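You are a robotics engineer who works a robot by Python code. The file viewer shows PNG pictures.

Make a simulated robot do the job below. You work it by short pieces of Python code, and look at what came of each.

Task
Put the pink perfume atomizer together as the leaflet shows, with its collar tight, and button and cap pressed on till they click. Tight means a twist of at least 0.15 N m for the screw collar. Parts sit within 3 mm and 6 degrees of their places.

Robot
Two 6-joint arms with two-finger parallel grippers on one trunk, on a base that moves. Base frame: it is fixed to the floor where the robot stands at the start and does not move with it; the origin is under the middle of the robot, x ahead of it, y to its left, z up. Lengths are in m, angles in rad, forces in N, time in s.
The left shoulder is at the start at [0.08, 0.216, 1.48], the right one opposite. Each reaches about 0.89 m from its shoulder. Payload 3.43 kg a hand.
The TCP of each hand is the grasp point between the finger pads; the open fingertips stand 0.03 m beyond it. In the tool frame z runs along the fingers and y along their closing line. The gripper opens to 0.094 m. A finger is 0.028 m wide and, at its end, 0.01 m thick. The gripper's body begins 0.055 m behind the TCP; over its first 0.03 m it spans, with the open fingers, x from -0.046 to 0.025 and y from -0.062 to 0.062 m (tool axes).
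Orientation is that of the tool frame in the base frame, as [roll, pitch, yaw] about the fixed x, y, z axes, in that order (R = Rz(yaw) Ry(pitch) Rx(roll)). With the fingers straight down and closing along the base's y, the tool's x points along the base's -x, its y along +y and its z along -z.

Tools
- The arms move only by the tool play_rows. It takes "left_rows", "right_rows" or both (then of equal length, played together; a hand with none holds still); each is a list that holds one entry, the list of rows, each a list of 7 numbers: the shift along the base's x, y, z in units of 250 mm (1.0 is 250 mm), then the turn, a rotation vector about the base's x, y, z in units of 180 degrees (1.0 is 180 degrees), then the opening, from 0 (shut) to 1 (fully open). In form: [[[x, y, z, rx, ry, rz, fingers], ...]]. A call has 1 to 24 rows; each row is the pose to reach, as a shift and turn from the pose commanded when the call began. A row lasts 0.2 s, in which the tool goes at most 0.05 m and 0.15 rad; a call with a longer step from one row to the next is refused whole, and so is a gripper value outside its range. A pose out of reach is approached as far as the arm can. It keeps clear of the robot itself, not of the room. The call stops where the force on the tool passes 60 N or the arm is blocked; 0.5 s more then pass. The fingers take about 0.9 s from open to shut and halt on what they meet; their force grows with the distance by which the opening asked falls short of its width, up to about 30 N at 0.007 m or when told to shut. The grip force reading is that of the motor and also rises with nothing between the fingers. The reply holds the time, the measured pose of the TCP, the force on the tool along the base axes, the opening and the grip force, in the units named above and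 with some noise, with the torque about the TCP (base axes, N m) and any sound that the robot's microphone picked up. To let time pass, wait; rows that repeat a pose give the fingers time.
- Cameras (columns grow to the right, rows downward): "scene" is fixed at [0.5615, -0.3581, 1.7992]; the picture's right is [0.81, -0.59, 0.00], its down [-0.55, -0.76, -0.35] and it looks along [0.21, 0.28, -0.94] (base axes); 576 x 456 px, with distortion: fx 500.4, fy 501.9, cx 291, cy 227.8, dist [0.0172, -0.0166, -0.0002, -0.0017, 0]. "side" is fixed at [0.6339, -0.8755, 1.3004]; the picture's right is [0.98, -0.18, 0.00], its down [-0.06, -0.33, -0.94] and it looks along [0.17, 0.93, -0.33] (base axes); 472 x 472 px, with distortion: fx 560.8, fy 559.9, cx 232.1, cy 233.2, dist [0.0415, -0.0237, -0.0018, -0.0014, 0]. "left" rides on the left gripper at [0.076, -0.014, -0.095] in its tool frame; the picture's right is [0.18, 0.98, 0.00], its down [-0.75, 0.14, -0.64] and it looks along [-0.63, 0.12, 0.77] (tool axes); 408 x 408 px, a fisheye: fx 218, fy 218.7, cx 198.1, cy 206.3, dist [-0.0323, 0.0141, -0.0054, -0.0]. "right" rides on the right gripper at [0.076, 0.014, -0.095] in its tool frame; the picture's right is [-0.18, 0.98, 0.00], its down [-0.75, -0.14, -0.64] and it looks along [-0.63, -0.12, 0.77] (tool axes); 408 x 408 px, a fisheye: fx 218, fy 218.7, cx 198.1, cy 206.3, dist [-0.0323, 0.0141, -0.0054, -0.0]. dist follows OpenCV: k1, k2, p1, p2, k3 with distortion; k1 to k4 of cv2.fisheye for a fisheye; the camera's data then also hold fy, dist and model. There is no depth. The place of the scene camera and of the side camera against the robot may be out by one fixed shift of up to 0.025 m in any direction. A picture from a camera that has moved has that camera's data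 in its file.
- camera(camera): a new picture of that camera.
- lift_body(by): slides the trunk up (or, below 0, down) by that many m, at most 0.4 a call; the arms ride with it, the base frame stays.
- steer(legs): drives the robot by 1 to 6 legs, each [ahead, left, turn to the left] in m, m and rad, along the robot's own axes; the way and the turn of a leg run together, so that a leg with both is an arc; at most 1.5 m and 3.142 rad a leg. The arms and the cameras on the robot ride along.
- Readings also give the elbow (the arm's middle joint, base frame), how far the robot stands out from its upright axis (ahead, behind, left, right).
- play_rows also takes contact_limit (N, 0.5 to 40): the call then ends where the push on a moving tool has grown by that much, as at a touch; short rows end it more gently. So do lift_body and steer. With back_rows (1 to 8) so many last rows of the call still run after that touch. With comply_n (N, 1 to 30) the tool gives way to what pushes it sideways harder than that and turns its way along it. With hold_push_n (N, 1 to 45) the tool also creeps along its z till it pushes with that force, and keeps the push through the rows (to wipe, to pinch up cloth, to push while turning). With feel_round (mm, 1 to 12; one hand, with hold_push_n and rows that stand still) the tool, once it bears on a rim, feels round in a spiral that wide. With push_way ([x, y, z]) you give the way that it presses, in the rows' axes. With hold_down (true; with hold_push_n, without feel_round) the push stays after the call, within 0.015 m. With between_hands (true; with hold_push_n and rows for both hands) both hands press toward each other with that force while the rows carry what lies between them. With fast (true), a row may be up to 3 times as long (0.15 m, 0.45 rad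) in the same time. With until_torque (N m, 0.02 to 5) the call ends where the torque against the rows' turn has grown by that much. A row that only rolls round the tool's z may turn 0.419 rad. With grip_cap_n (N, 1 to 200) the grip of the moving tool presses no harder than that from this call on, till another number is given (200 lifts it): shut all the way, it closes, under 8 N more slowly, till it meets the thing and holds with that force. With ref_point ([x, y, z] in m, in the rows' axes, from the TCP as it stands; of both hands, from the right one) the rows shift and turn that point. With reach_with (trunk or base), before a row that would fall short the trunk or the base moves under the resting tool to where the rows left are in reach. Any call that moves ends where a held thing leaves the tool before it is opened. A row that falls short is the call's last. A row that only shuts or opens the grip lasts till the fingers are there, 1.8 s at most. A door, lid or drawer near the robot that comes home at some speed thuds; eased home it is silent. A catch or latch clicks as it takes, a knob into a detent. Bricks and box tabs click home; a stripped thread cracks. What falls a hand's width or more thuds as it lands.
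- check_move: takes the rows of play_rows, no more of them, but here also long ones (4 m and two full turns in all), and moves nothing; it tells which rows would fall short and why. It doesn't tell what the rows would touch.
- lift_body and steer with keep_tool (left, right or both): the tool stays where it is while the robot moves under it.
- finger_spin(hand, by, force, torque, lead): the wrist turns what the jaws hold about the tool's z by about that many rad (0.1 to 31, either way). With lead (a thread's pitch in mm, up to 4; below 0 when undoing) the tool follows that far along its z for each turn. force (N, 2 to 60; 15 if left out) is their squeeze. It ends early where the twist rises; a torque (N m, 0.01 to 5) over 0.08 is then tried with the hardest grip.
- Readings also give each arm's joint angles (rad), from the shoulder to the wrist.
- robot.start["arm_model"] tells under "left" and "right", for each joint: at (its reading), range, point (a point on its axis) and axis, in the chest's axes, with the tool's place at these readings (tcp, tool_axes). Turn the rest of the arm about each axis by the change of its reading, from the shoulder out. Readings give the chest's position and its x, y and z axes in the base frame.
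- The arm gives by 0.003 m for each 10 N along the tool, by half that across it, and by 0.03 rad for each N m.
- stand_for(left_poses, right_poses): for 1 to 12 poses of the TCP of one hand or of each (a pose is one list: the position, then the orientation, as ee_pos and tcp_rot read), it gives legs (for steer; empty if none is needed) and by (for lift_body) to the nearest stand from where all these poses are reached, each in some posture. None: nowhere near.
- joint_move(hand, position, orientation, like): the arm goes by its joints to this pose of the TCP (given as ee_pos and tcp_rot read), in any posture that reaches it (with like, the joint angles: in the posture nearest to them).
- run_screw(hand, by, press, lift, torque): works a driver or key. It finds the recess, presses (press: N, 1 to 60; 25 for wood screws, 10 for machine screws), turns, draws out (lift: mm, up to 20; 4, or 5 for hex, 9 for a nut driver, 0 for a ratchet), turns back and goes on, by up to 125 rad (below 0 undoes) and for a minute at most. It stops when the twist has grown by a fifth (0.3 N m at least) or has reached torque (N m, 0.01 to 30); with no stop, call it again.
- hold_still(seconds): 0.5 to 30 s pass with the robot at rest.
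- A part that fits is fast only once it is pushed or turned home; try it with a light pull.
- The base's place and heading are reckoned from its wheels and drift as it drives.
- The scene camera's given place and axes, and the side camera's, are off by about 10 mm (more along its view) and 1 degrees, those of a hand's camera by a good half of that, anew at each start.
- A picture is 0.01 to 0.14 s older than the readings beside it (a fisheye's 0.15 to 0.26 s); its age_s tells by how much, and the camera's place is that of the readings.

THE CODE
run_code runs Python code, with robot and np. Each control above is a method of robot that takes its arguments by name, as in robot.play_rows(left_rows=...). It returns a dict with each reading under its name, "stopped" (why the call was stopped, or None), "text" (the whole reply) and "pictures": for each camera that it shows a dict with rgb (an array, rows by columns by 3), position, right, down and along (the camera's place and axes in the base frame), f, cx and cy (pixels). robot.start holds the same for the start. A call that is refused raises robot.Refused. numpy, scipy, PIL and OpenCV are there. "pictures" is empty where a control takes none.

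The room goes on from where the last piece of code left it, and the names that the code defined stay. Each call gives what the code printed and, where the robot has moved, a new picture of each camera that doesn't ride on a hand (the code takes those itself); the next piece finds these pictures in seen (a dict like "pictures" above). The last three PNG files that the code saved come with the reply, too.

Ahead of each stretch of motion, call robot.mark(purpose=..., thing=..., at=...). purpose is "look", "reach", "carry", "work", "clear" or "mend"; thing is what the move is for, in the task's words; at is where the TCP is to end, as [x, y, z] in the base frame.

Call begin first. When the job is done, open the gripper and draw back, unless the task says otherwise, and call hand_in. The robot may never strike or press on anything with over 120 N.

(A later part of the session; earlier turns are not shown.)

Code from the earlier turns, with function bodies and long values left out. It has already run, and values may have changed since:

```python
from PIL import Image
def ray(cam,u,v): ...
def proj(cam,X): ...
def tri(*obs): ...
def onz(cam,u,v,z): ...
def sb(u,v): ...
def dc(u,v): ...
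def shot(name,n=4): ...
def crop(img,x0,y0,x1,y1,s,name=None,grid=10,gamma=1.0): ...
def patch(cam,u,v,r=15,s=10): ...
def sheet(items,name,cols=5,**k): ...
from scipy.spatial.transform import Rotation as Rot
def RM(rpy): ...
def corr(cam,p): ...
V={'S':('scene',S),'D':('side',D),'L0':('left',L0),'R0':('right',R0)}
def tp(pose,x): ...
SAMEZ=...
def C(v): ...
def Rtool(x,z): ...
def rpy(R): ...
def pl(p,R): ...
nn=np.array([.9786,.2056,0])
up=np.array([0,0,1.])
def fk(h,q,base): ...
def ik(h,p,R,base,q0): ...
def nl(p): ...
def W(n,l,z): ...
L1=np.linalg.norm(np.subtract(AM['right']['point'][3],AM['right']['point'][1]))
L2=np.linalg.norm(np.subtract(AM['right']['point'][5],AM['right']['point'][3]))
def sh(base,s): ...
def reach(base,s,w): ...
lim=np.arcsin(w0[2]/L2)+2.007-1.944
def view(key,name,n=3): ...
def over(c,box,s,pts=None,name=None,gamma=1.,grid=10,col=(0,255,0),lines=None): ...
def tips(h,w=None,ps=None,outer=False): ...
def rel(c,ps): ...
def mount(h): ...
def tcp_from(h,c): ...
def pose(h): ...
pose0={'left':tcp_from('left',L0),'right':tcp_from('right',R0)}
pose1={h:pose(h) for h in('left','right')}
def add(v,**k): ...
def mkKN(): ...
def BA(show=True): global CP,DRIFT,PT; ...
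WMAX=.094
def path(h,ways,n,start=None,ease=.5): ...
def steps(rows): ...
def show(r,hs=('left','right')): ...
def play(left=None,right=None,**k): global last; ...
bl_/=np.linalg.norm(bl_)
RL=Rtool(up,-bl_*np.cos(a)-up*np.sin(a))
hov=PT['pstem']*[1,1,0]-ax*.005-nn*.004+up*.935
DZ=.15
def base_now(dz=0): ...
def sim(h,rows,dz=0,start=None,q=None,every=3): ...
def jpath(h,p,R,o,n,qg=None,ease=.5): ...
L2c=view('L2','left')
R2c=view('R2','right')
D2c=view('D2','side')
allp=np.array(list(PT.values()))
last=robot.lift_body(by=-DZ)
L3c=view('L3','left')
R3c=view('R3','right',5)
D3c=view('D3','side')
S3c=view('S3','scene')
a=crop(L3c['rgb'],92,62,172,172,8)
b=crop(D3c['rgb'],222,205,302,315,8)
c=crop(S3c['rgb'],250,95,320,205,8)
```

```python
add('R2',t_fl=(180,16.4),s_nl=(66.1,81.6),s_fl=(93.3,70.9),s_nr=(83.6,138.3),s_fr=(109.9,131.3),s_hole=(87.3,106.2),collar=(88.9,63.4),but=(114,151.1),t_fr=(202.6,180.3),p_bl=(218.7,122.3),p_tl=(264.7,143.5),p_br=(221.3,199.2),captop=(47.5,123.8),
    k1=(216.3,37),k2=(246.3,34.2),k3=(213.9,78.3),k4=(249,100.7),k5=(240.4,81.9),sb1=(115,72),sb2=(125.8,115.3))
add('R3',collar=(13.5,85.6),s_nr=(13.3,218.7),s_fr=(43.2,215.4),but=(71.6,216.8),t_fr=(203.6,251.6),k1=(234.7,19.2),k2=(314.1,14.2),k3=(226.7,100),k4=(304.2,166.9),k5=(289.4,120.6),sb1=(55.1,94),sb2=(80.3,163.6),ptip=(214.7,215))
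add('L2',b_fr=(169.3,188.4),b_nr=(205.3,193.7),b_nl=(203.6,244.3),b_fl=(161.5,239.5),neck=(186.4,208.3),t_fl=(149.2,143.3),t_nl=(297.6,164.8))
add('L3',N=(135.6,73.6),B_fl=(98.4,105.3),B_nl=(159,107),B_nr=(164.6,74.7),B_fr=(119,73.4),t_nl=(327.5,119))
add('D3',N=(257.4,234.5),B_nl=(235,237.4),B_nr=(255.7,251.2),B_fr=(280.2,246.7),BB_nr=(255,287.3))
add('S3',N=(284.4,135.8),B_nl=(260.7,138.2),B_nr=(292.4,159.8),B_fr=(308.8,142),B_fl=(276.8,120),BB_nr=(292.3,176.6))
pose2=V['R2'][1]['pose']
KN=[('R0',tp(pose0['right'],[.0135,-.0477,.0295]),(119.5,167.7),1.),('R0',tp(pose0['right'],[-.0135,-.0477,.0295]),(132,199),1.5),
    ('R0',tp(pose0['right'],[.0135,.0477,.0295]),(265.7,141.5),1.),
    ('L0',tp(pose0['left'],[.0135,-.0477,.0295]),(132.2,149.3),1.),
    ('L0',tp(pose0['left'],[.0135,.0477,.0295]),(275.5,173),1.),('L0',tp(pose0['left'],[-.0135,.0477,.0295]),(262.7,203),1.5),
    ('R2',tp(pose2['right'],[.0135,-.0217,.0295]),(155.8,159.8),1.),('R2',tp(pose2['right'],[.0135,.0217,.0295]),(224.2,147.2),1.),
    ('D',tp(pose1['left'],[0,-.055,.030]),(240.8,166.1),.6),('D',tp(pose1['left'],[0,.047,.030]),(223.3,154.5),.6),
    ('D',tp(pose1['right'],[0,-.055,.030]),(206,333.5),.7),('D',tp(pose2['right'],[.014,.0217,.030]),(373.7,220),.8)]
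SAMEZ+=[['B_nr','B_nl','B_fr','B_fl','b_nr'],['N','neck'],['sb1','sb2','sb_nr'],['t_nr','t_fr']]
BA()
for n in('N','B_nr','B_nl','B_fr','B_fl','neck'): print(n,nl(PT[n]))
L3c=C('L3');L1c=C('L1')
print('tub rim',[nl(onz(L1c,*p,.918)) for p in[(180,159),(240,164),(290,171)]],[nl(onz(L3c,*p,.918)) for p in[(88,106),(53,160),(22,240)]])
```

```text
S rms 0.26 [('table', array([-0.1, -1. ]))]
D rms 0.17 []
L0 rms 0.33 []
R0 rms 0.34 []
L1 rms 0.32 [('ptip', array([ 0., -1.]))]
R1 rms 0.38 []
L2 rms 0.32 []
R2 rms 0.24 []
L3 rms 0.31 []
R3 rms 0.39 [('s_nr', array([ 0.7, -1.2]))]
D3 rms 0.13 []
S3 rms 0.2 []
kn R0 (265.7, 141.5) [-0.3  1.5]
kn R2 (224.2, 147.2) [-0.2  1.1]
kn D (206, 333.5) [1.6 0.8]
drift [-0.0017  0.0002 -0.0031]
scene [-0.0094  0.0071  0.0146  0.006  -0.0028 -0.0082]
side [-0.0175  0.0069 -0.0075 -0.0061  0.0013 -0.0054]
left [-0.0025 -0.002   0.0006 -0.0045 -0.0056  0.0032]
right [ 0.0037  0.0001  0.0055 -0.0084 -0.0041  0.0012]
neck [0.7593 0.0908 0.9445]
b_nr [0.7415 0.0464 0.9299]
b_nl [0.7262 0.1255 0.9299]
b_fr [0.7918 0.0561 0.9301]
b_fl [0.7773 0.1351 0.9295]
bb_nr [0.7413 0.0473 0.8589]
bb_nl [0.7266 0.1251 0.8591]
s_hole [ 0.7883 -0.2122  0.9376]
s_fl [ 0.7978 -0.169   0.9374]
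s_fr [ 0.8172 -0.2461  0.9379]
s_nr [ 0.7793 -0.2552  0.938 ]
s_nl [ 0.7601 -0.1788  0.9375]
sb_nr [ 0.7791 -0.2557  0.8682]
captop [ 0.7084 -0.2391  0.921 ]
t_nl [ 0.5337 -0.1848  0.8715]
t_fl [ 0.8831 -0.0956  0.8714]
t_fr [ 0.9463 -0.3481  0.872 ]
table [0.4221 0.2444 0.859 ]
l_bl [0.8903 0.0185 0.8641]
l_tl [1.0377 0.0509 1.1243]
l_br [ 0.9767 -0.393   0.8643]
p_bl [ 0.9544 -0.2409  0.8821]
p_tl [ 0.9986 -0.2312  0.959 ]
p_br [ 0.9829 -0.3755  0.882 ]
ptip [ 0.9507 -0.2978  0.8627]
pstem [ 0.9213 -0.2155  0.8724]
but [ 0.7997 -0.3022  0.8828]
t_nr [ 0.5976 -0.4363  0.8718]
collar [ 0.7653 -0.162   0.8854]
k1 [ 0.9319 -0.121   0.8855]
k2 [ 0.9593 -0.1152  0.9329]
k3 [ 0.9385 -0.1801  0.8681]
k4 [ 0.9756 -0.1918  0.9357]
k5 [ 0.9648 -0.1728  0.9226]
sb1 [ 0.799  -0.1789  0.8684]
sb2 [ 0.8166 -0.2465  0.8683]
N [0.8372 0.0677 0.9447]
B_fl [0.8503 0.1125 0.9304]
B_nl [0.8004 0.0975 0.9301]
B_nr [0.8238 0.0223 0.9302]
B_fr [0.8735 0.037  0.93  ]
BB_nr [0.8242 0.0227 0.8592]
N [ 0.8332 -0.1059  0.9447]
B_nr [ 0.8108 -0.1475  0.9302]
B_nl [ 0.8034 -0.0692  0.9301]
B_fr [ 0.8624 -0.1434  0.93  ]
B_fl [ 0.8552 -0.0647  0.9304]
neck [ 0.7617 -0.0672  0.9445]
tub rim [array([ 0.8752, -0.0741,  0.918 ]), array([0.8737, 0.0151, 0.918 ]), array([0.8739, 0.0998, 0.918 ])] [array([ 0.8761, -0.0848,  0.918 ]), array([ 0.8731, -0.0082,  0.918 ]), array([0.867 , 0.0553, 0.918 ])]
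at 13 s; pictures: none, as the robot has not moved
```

```python
def circ(c,a,r,n=40):
    a=a/np.linalg.norm(a);u=np.cross(a,[.3,.5,.81]);u/=np.linalg.norm(u);v=np.cross(a,u);t=np.linspace(0,2*np.pi,n)
    return c+r*(np.outer(np.cos(t),u)+np.outer(np.sin(t),v))
PROF=[(0,.0022),(.0085,.0022),(.0085,.0061),(.0205,.0061),(.0205,.0097),(.023,.0097),(.023,.0061),(.041,.0061),(.045,.002),(.088,.002)]
def pumplines(s,t,prof=None):
    a=(t-s)/np.linalg.norm(t-s);return [circ(s+a*d,a,r) for d,r in (prof or PROF)]
R3c=C('R3');R2c=C('R2');Dc=C('D');Sc=C('S');D3c=C('D3')
ps,e=tri((R3c,197,140),(Dc,356.7,343.8),(Sc,404.4,238));pt_=PT['ptip'];print(ps,e,pt_,np.linalg.norm(ps-pt_))
def seg(a,b,n=30): return np.linspace(a,b,n)
ex=[seg(PT['t_fl'],PT['t_fr']),seg(PT['l_bl'],PT['l_br'])]
a=over(R3c,(175,130,235,225),12,lines=pumplines(ps,pt_)+ex,gamma=2.5)
b=over(R3c,(175,130,235,225),12,gamma=1.5)
Image.fromarray(np.hstack([a,b])).save('a.png')
over(Dc,(345,330,425,415),13,lines=pumplines(ps,pt_)+ex,name='b.png')
ps3=V['R3'][1]['pose']['right']
fl=[np.array([tp(ps3,[x,sy*y,z]) for y,z in[(.0215,-.04),(.0215,.03),(.0315,.03),(.0315,.008),(.038,.005),(.038,-.04)]]) for sy in(1,-1) for x in(-.014,)]
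over(D3c,(320,255,410,350),12,lines=fl,name='c.png',gamma=.7)
tn=np.cross(PT['t_fl']-PT['t_fr'],up);tn/=np.linalg.norm(tn)
LP=np.array([PT[k] for k in('k1','k2','k3','k4','k5','p_bl','p_tl','p_br','l_bl','l_br')]);lc=LP.mean(0);ln=np.linalg.svd(LP-lc)[2][2];ln*=np.sign(ln[2]);print(ln,(LP-lc)@ln)
pa=(pt_-ps)/np.linalg.norm(pt_-ps)
for d in(-.009,0,.0085,.0205,.041,.088):
    x=ps+pa*d;y=x.copy();y[2]=.8717;print(d,x,'from wall',(x-PT['t_fr'])@tn,'to leaflet at rim level',((y-lc)@ln)/np.hypot(*ln[:2]))
```

```text
[ 0.9213 -0.2149  0.8717] [0.00044942188973379004, 0.0007301212476420533, 0.0005483686817510027] [ 0.9507 -0.2978  0.8627] 0.08837036390313244
[-0.8524 -0.177   0.4921] [ 0.0007 -0.0004 -0.0031  0.0007  0.      0.0011 -0.0005  0.0005  0.0009
  0.0002]
-0.009 [ 0.9184 -0.2065  0.8726] from wall 0.00729350550455717 to leaflet at rim level 0.023569389851060503
0 [ 0.9213 -0.2149  0.8717] from wall 0.008141322551791449 to leaflet at rim level 0.02235872620967094
0.0085 [ 0.9242 -0.2229  0.8708] from wall 0.008942038651957139 to leaflet at rim level 0.0212153216594697
0.0205 [ 0.9282 -0.2341  0.8696] from wall 0.010072461381602945 to leaflet at rim level 0.019601103470950173
0.041 [ 0.935  -0.2533  0.8676] from wall 0.012003600211414438 to leaflet at rim level 0.016843480732229407
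0.088 [ 0.9506 -0.2974  0.8628] from wall 0.016431089235860164 to leaflet at rim level 0.01052112616052829
at 13 s; pictures: a.png, b.png, c.png
```

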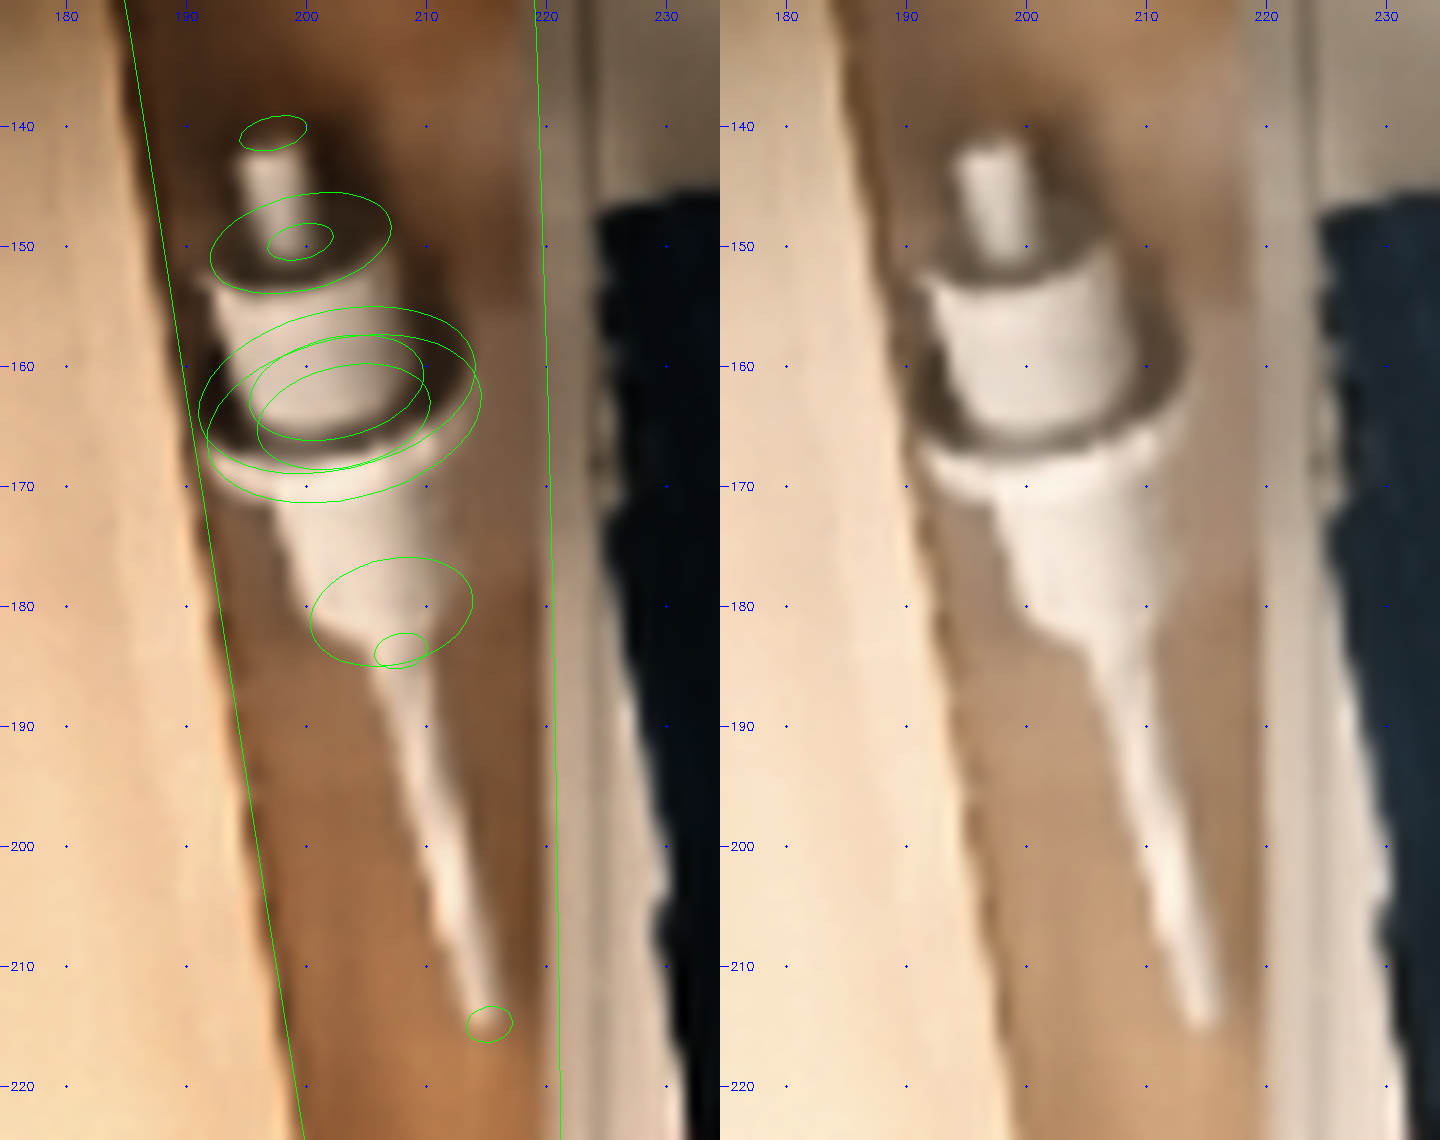

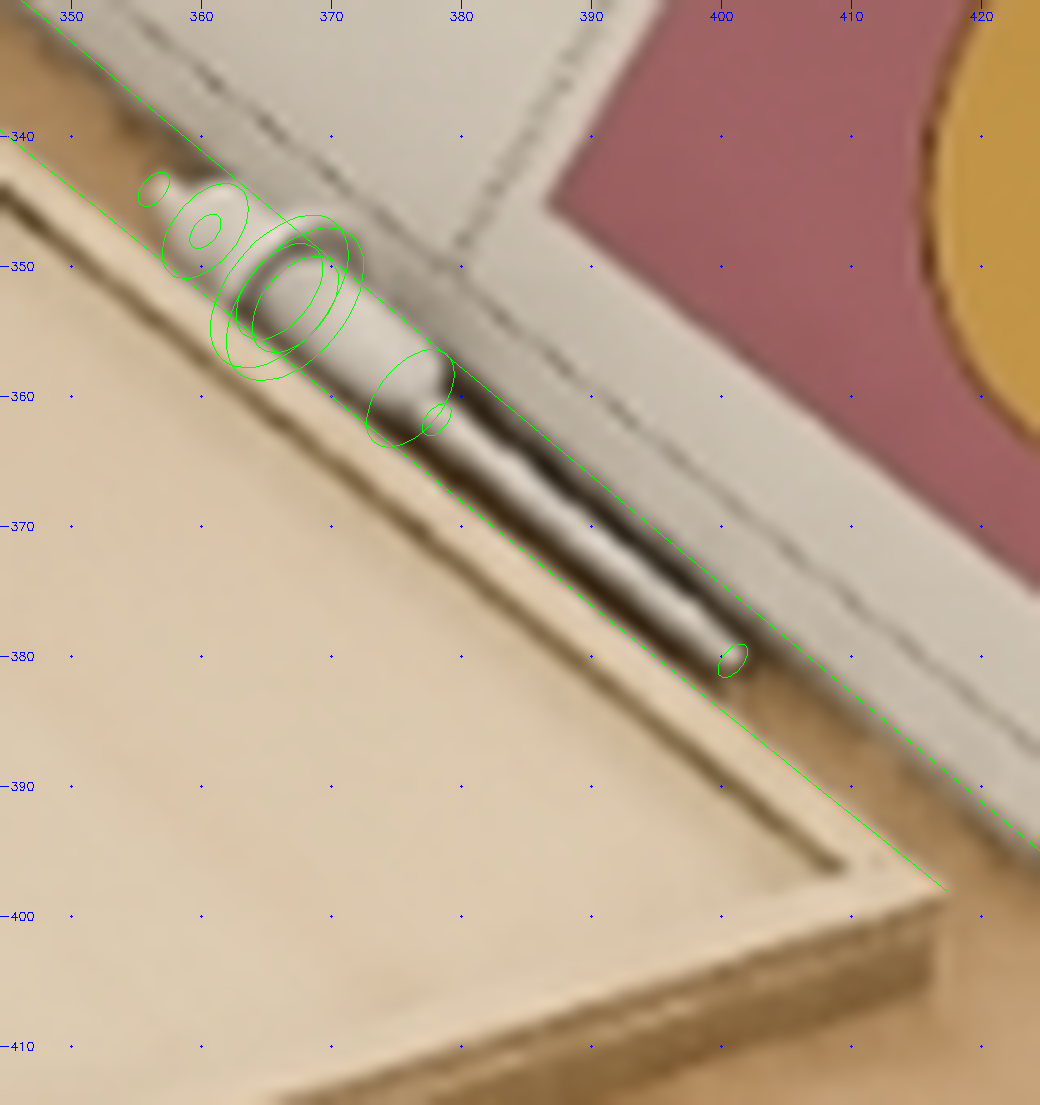

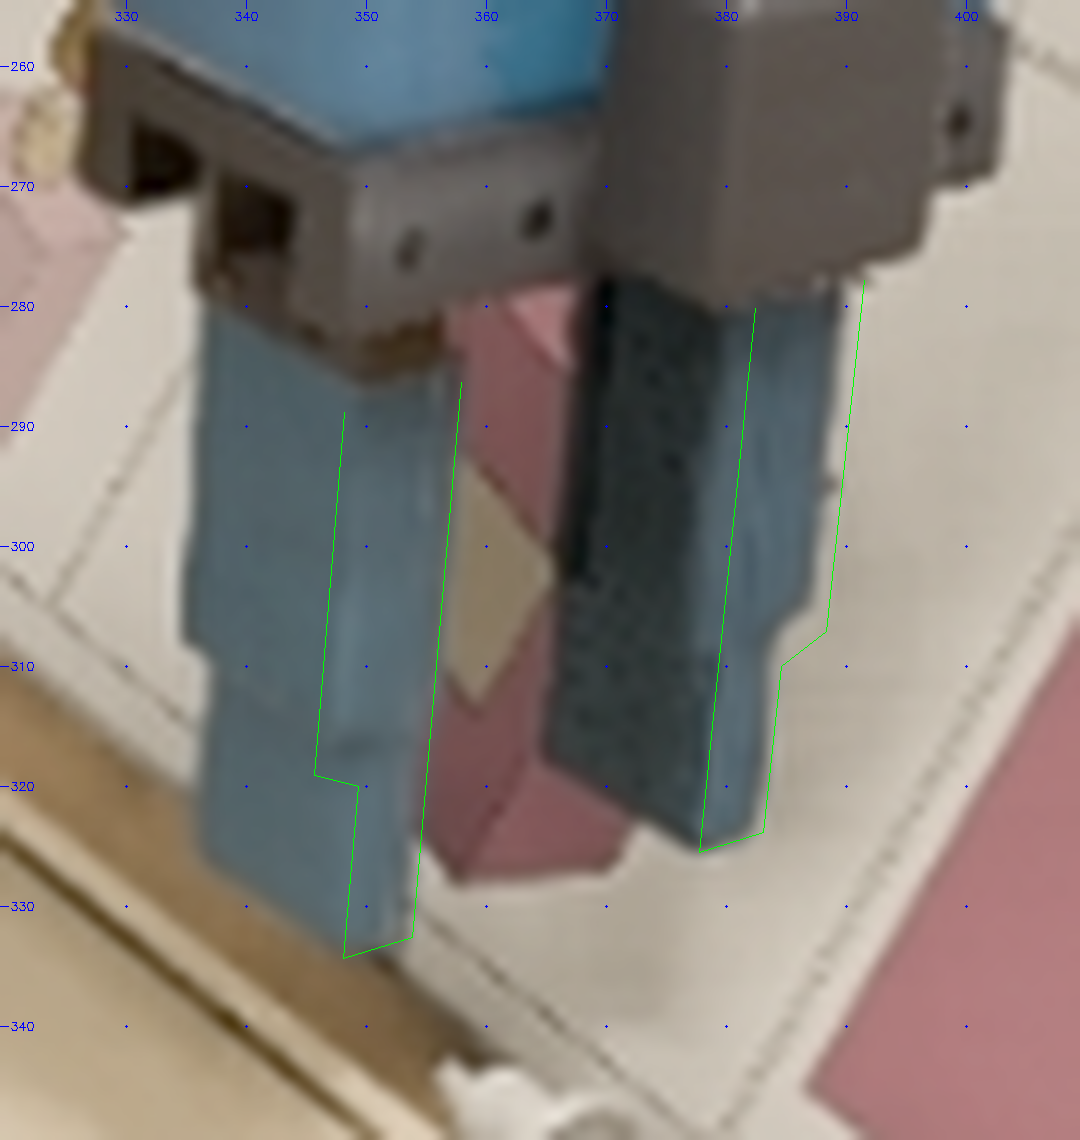

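```python
ZT=.8592
out=[]
for n in np.arange(.72,.77,.01):
 for l in (-.05,-.067,-.085):
  for z in np.arange(1.38,1.46,.01):
    b=base_now();b[2]=z;N_=W(n,l,0);p=N_+bl_*.033+up*(ZT+.046)
    Ws=[(-1,N_+up*1.25),(-1,N_+up*1.168),(-1,np.array([.708,-.239,.945+.205])),(1,p-RL[:,2]*.205)]
    rr_=[reach(b,s,w) for s,w in Ws];out.append((min(min((L1+L2-r)/.02,(lim-e)/.08) for r,e in rr_),n,l,z,np.round(rr_,3).tolist()))
out.sort(reverse=True)
for o in out[:8]: print(np.round(o[:4],3),o[4])
def box(ps,x,y,z):
    import itertools
    c=[tp(ps,p) for p in itertools.product(x,y,z)]
    return [seg(c[i],c[j],12) for i in range(8) for j in range(i) if bin(i^j).count('1')==1]
over(D3c,(310,200,420,345),8,lines=box(ps3,(-.025,.025),(-.052,.052),(-.055,-.072))+box(ps3,(-.025,.025),(-.052,.052),(-.072,-.104)),name='a.png',gamma=.7)
over(R3c,(0,200,408,408),4,lines=box(ps3,(.0249,.025),(-.052,.052),(-.055,-.072)),name='b.png',gamma=.7,grid=20)
```

```text
[ 0.818  0.72  -0.067  1.43 ] [[0.592, 0.255], [0.622, 0.026], [0.5, 0.22], [0.667, -0.555]]
[ 0.78   0.73  -0.067  1.42 ] [[0.597, 0.258], [0.626, 0.032], [0.494, 0.25], [0.667, -0.533]]
[ 0.778  0.72  -0.05   1.42 ] [[0.597, 0.258], [0.626, 0.032], [0.494, 0.25], [0.662, -0.509]]
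[ 0.735  0.73  -0.05   1.42 ] [[0.605, 0.235], [0.633, 0.005], [0.494, 0.25], [0.669, -0.547]]
[ 0.732  0.72  -0.05   1.43 ] [[0.6, 0.233], [0.63, 0.001], [0.5, 0.22], [0.669, -0.568]]
[ 0.597  0.73  -0.085  1.43 ] [[0.592, 0.255], [0.622, 0.026], [0.5, 0.22], [0.672, -0.585]]
[ 0.593  0.74  -0.085  1.42 ] [[0.598, 0.257], [0.626, 0.031], [0.494, 0.25], [0.672, -0.565]]
[ 0.587  0.72  -0.085  1.44 ] [[0.587, 0.25], [0.618, 0.019], [0.506, 0.19], [0.672, -0.608]]
at 13 s; pictures: a.png, b.png
```

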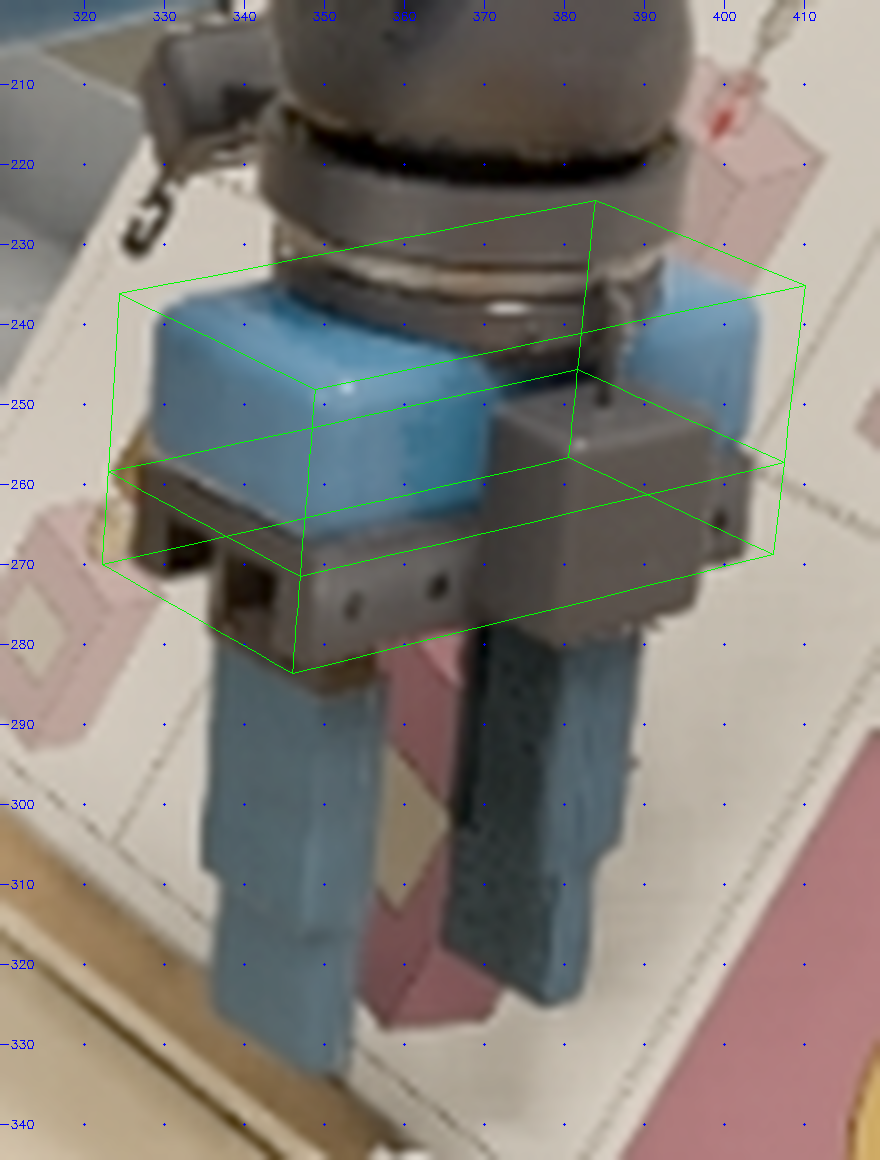

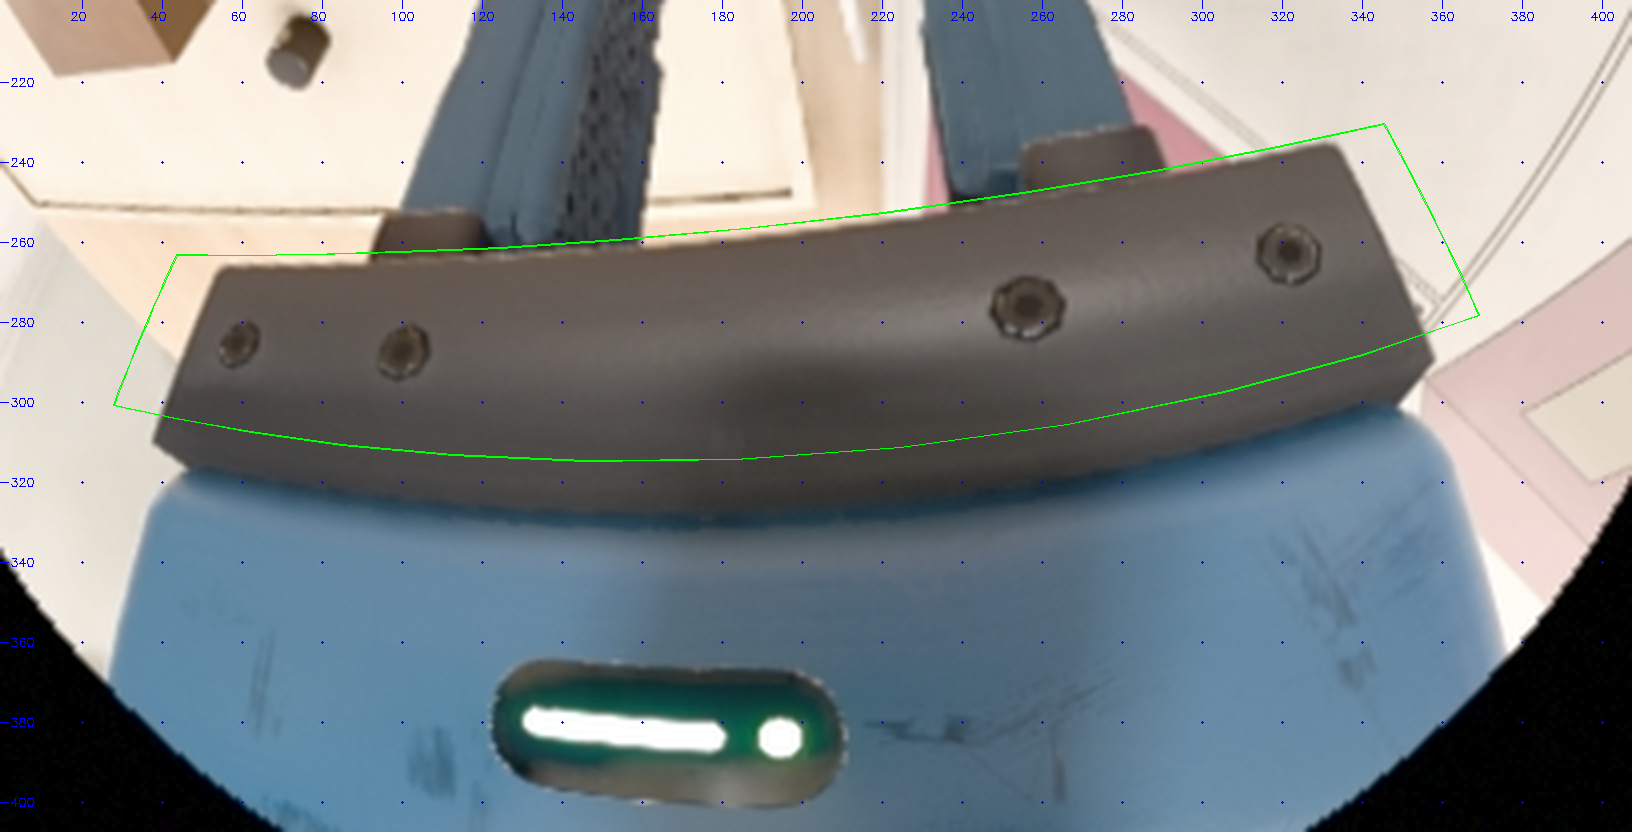

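```python
N=PT['N'].copy()
b2=PT['B_nl']-PT['B_nr']+PT['B_fl']-PT['B_fr'];b2[2]=0;b2/=np.linalg.norm(b2)
a=np.radians(14);RL2=Rtool(up,-b2*np.cos(a)-up*np.sin(a))
g=N*[1,1,0]+b2*.016+up*.9545
rl=path('left',[(g+b2*.055+up*.002-nn*.004,RL2,.6),(g,RL2,.45)],9)
sim('left',rl,every=1)
robot.mark(purpose='mend',thing='perfume bottle',at=[float(x) for x in g])
play(rl)
L4c=view('L4','left');print(V['L4'][1]['pose']['left'][0],g)
over(L4c,(60,60,360,300),4,np.vstack([N,tips('left')]),'a.png',grid=20)
```

```text
0 [ 0.33  0.52  0.    1.01  1.3  -1.81  1.46] 0.0 tcp [0.772 0.016 0.928] wrist [0.773 0.215 0.978] elbow [0.468 0.136 1.031]
1 [ 0.32  0.53  0.    1.01  1.31 -1.77  1.48] 0.0 tcp [0.783 0.01  0.935] wrist [0.779 0.209 0.985] elbow [0.472 0.133 1.034]
2 [ 0.29  0.54  0.    1.01  1.32 -1.73  1.51] 0.0 tcp [ 0.796 -0.     0.944] wrist [0.786 0.198 0.994] elbow [0.477 0.13  1.037]
3 [ 0.26  0.56  0.    1.01  1.32 -1.68  1.54] 0.0 tcp [ 0.81  -0.015  0.952] wrist [0.795 0.183 1.002] elbow [0.483 0.124 1.04 ]
4 [ 0.23  0.58  0.    0.99  1.33 -1.63  1.55] 0.0 tcp [ 0.821 -0.032  0.956] wrist [0.803 0.166 1.006] elbow [0.489 0.117 1.044]
5 [ 0.19  0.59  0.    0.96  1.33 -1.59  1.55] 0.0 tcp [ 0.828 -0.05   0.956] wrist [0.809 0.148 1.006] elbow [0.495 0.11  1.048]
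6 [ 0.16  0.6   0.    0.95  1.33 -1.56  1.55] 0.0 tcp [ 0.831 -0.067  0.956] wrist [0.813 0.131 1.006] elbow [0.497 0.103 1.049]
7 [ 0.14  0.6   0.    0.95  1.33 -1.54  1.55] 0.0 tcp [ 0.832 -0.08   0.955] wrist [0.813 0.118 1.005] elbow [0.497 0.097 1.049]
8 [ 0.12  0.6   0.    0.95  1.33 -1.52  1.56] 0.0 tcp [ 0.832 -0.09   0.955] wrist [0.813 0.108 1.004] elbow [0.497 0.093 1.049]
t: 15.4
left_ee_pos: [0.8324, 0.0819, 0.9529]
left_tcp_rot: [3.125, -1.33, -1.256]
left_force: [-1.1, 0.7, -0.2]
left_torque: [-0.01, -0.03, -0.01]
left_grip_width: 0.0421
left_grip_force: 0.2
left_joint angles: [0.12, 0.597, 0.0, 0.941, 1.33, -1.517, 1.553]
left joints allow a turn about the tool's z of: [4.538, -1.396]
chest position: [0.1906, -0.0894, 1.3278]
stops so far: 1
[0.8323 0.0827 0.9535] [0.8325 0.083  0.9545]
at 15 s; pictures: scene, side, a.png
```

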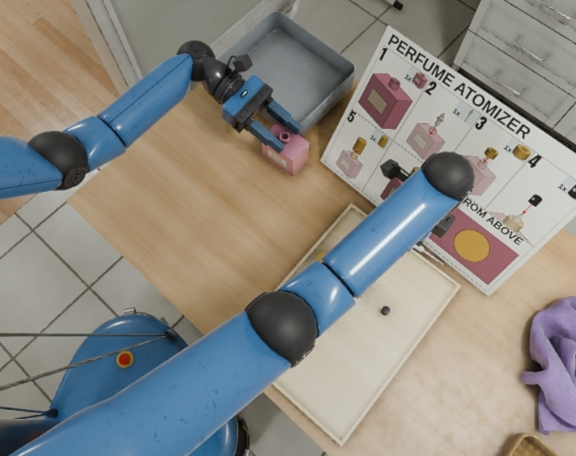

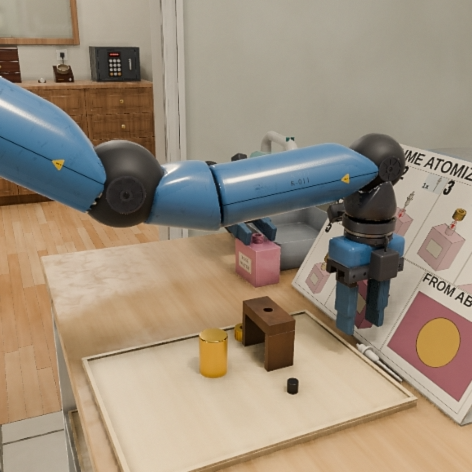

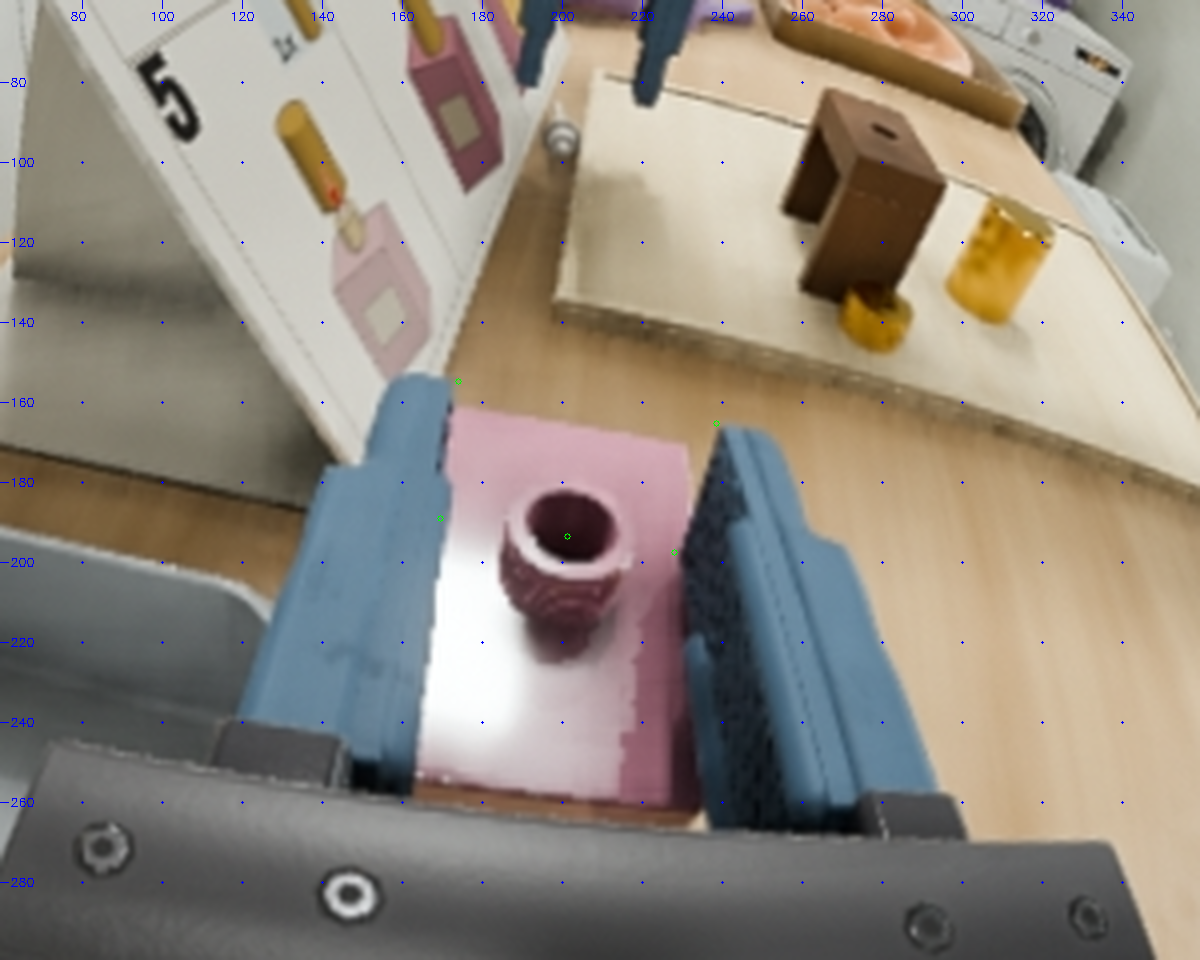

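```python
def grip(h,o,n=1,**k): return play(**{h:[[0,0,0,0,0,0,o]]*n},**k)
def fl(p): return [float(x) for x in p]
g0=pose('left')[0]
g1=W(.725,-.065,0)+bl_*.016+up*g0[2]
robot.mark(purpose='mend',thing='perfume bottle',at=fl(g1))
grip('left',0,grip_cap_n=20)
if .014<last['left_grip_width']<.023:
    d=g1-g0
    rl=path('left',[(g0+d*.12+up*.01,None,0),(g0+d*.88+up*.01,RL,0),(g1+up*.0003,RL,0)],12,ease=.8)
    play(rl)
    L5c=view('L5','left');print(V['L5'][1]['pose']['left'][0],g1)
    over(L5c,(60,60,360,300),4,np.vstack([tips('left')]),'a.png',grid=20)
```

```text
t: 17.0
left_ee_pos: [0.8343, 0.0825, 0.953]
left_tcp_rot: [-3.116, -1.33, -1.296]
left_force: [-1.5, -1.2, 1.3]
left_mean force: [-0.1, 0.04, 0.09]
left_torque: [0.04, -0.03, -0.01]
left_grip_width: 0.0197
left_grip_force: 18.0
left_joint angles: [0.12, 0.599, 0.0, 0.935, 1.332, -1.515, 1.541]
left joints allow a turn about the tool's z of: [4.538, -1.396]
chest position: [0.1903, -0.0893, 1.3278]
stops so far: 1
t: 19.9
left_ee_pos: [0.7198, 0.1011, 0.953]
left_tcp_rot: [3.13, -1.321, -1.37]
left_force: [0.3, 1.3, -5.0]
left_torque: [0.04, 0.01, 0.01]
left_grip_width: 0.0197
left_grip_force: 17.9
left_joint angles: [0.218, 0.325, 0.0, 1.388, 1.34, -1.761, 1.672]
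left joints allow a turn about the tool's z of: [4.538, -1.222]
chest position: [0.1909, -0.089, 1.3292]
stops so far: 1
[0.7201 0.1008 0.9536] [0.7199 0.1012 0.9535]
at 20 s; pictures: scene, side, a.png
```

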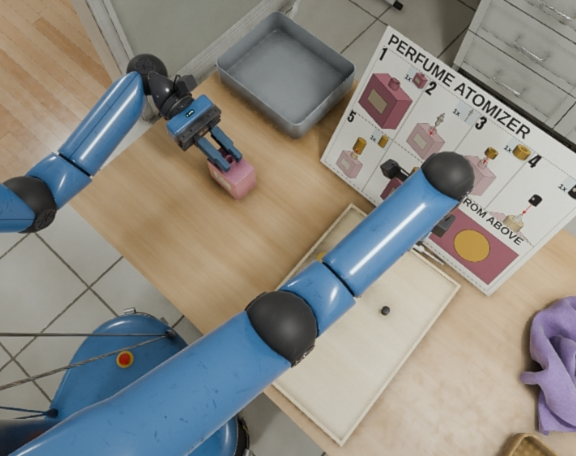

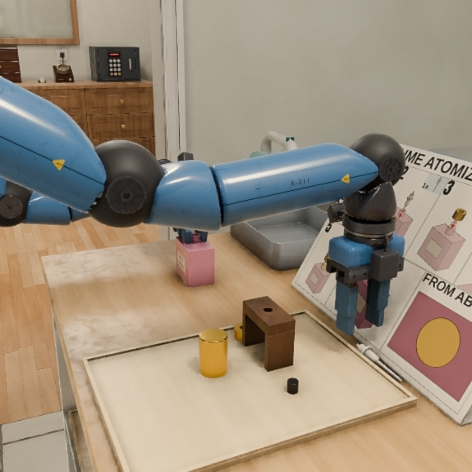

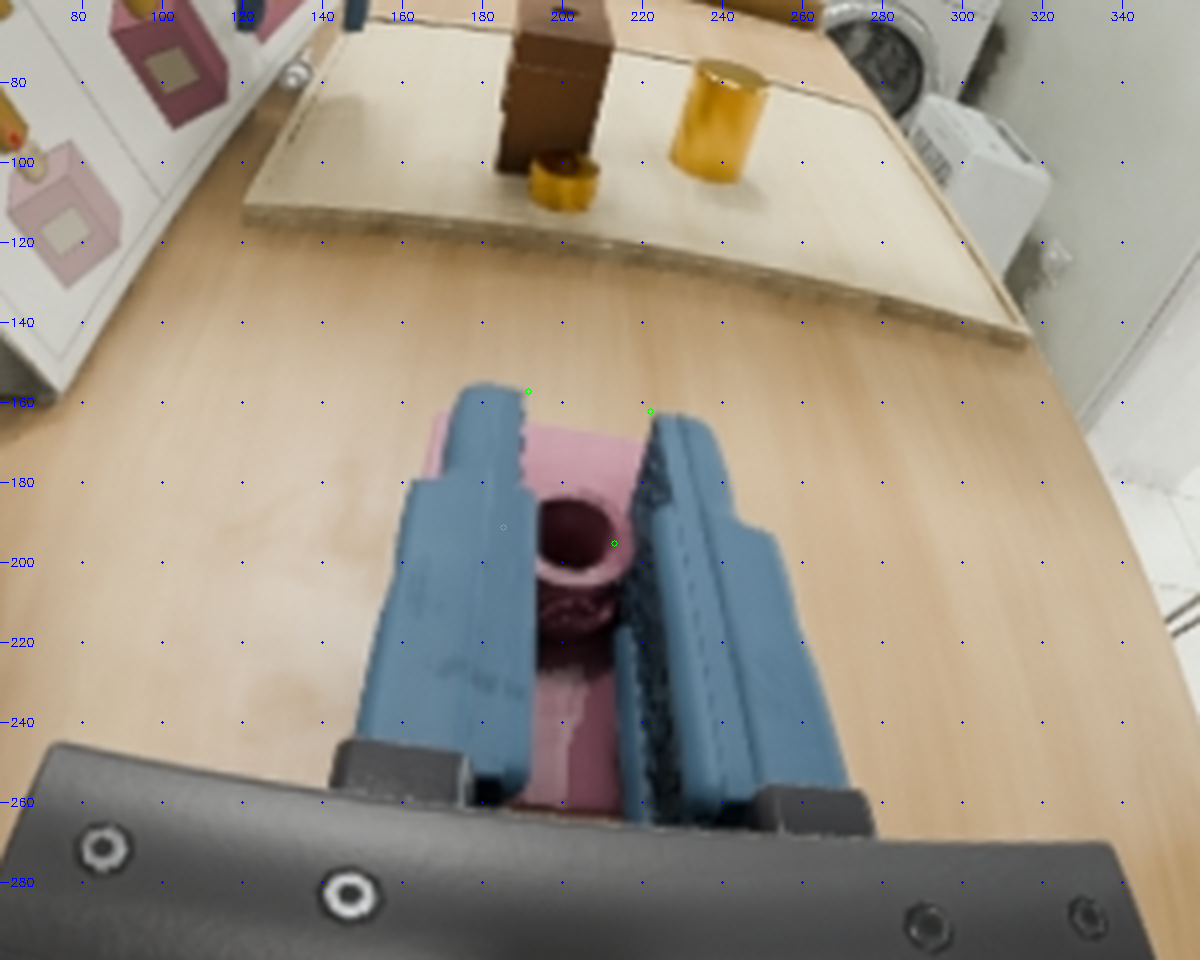

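```python
pl_,Rl_=pose('left');pr_,Rr_=pose('right')
for h,p,R in(('left',pl_,Rl_),('right',pr_,Rr_)):
    b=base_now(-.075);q,e=ik(h,p,R,b,last[h+'_joint angles']);print(h,q.round(2),e,nl(fk(h,q,b)[2][3]))
dz=-.0013/.25
play([[0,0,dz,0,0,0,0],[0,0,dz,0,0,0,.88]])
```

```text
left [ 0.22  0.35  0.    1.58  1.39 -1.81  1.89] 1.7929159684175778e-10 [0.4222 0.1053 0.9269]
right [ 0.02  0.94  0.    0.97 -0.   -1.91  1.37] 7.919552845716207e-11 [ 0.545  -0.3767  1.0711]
t: 21.2
left_ee_pos: [0.7205, 0.1015, 0.9527]
left_tcp_rot: [3.136, -1.323, -1.378]
left_force: [-0.4, -0.5, -0.5]
left_torque: [0.01, -0.01, -0.02]
left_grip_width: 0.0826
left_grip_force: 0.0
left_joint angles: [0.218, 0.325, 0.0, 1.381, 1.342, -1.759, 1.663]
left joints allow a turn about the tool's z of: [4.538, -1.222]
chest position: [0.1907, -0.0891, 1.3292]
stops so far: 1
at 21 s; pictures: scene, side
```

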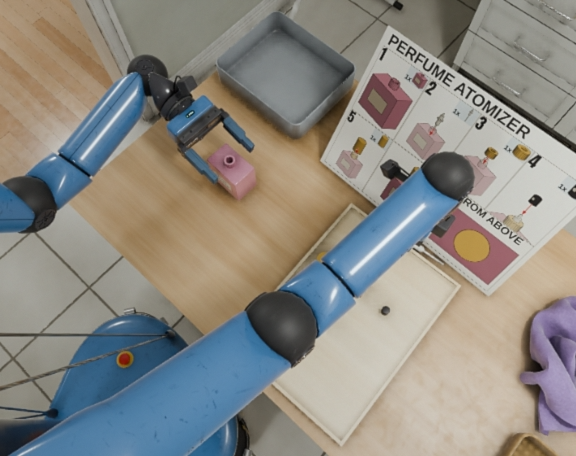

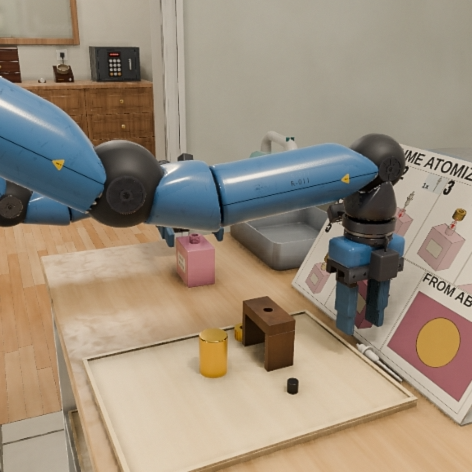

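```python
ps=ps-tn*.0005;pt_=pt_-tn*.0005
pa=(pt_-ps)/np.linalg.norm(pt_-ps)
xh=-pa*[1,1,0];xh/=np.linalg.norm(xh);yh=np.cross(-up,xh)
a=np.radians(6);Rg=Rtool(xh,-up*np.cos(a)-yh*np.sin(a))
tipc=ps+pa*.0038;tipc[2]=.8717
def tcp_for_tip(t,R): return t-R[:,2]*.03
pre=tcp_for_tip(tipc+up*.009,Rg)
robot.mark(purpose='reach',thing='pump',at=fl(tcp_for_tip(tipc,Rg)))
last=robot.lift_body(by=-.065,keep_tool='both');show(last)
rr=path('right',[(pre,Rg,.0175/WMAX)],5)
sim('right',rr,every=2)
play(right=rr)
L6c=view('L6','left');R6c=view('R6','right',5);D6c=view('D6','side')
p6=V['R6'][1]['pose']['right'];print(p6[0],pre,Rot.from_matrix(p6[1]@Rg.T).as_rotvec())
a=over(R6c,(150,130,240,250),9,tips('right'),lines=pumplines(ps,pt_)+ex,gamma=1)
b=over(R6c,(150,130,240,250),9,gamma=1.)
Image.fromarray(np.hstack([a,b])).save('a.png')
over(D6c,(320,260,440,400),9,name='b.png',gamma=.8)
over(L6c,(80,0,200,120),9,name='c.png',gamma=.8)
```

```text
t: 22.7
left_ee_pos: [0.7209, 0.1017, 0.9531]
left_tcp_rot: [3.135, -1.323, -1.376]
left_force: [0.2, -0.8, 0.5]
left_torque: [0.0, 0.0, -0.02]
left_grip_width: 0.0826
left_grip_force: 0.1
left_joint angles: [0.218, 0.347, 0.0, 1.555, 1.382, -1.799, 1.861]
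right_ee_pos: [0.9204, -0.2191, 0.9356]
right_tcp_rot: [-3.139, 0.002, 1.889]
right_force: [0.9, -0.2, 0.5]
right_torque: [-0.01, 0.02, 0.01]
right_grip_width: 0.0419
right_grip_force: 0.1
right_joint angles: [0.016, 0.935, 0.0, 0.948, -0.002, -1.885, 1.367]
chest position: [0.1903, -0.0896, 1.2639]
stops so far: 1
0 [ 0.01  0.95  0.    0.9  -0.   -1.87  1.37] 0.0 tcp [ 0.857 -0.405  0.932] wrist [ 0.86  -0.404  1.137] elbow [ 0.546 -0.376  1.084]
2 [ 0.01  1.    0.    0.75 -0.02 -1.83  1.36] 0.0 tcp [ 0.859 -0.404  0.919] wrist [ 0.873 -0.402  1.124] elbow [ 0.555 -0.375  1.101]
4 [ 0.    1.05  0.    0.62 -0.02 -1.78  1.35] 0.0 tcp [ 0.861 -0.403  0.911] wrist [ 0.882 -0.4    1.114] elbow [ 0.563 -0.375  1.117]
t: 24.1
right_ee_pos: [0.9233, -0.2178, 0.9099]
right_tcp_rot: [-3.039, 0.001, 1.904]
right_force: [0.3, 0.1, 0.1]
right_torque: [0.02, 0.02, 0.01]
right_grip_width: 0.0173
right_grip_force: 0.0
right_joint angles: [0.007, 1.035, 0.0, 0.66, -0.023, -1.794, 1.358]
right joints allow a turn about the tool's z of: [1.571, -4.363]
chest position: [0.1901, -0.0896, 1.2644]
stops so far: 1
[ 0.9243 -0.2185  0.9093] [ 0.9251 -0.2175  0.9105] [ 0.0013 -0.0026 -0.0079]
at 24 s; pictures: scene, side, a.png, b.png, c.png
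```

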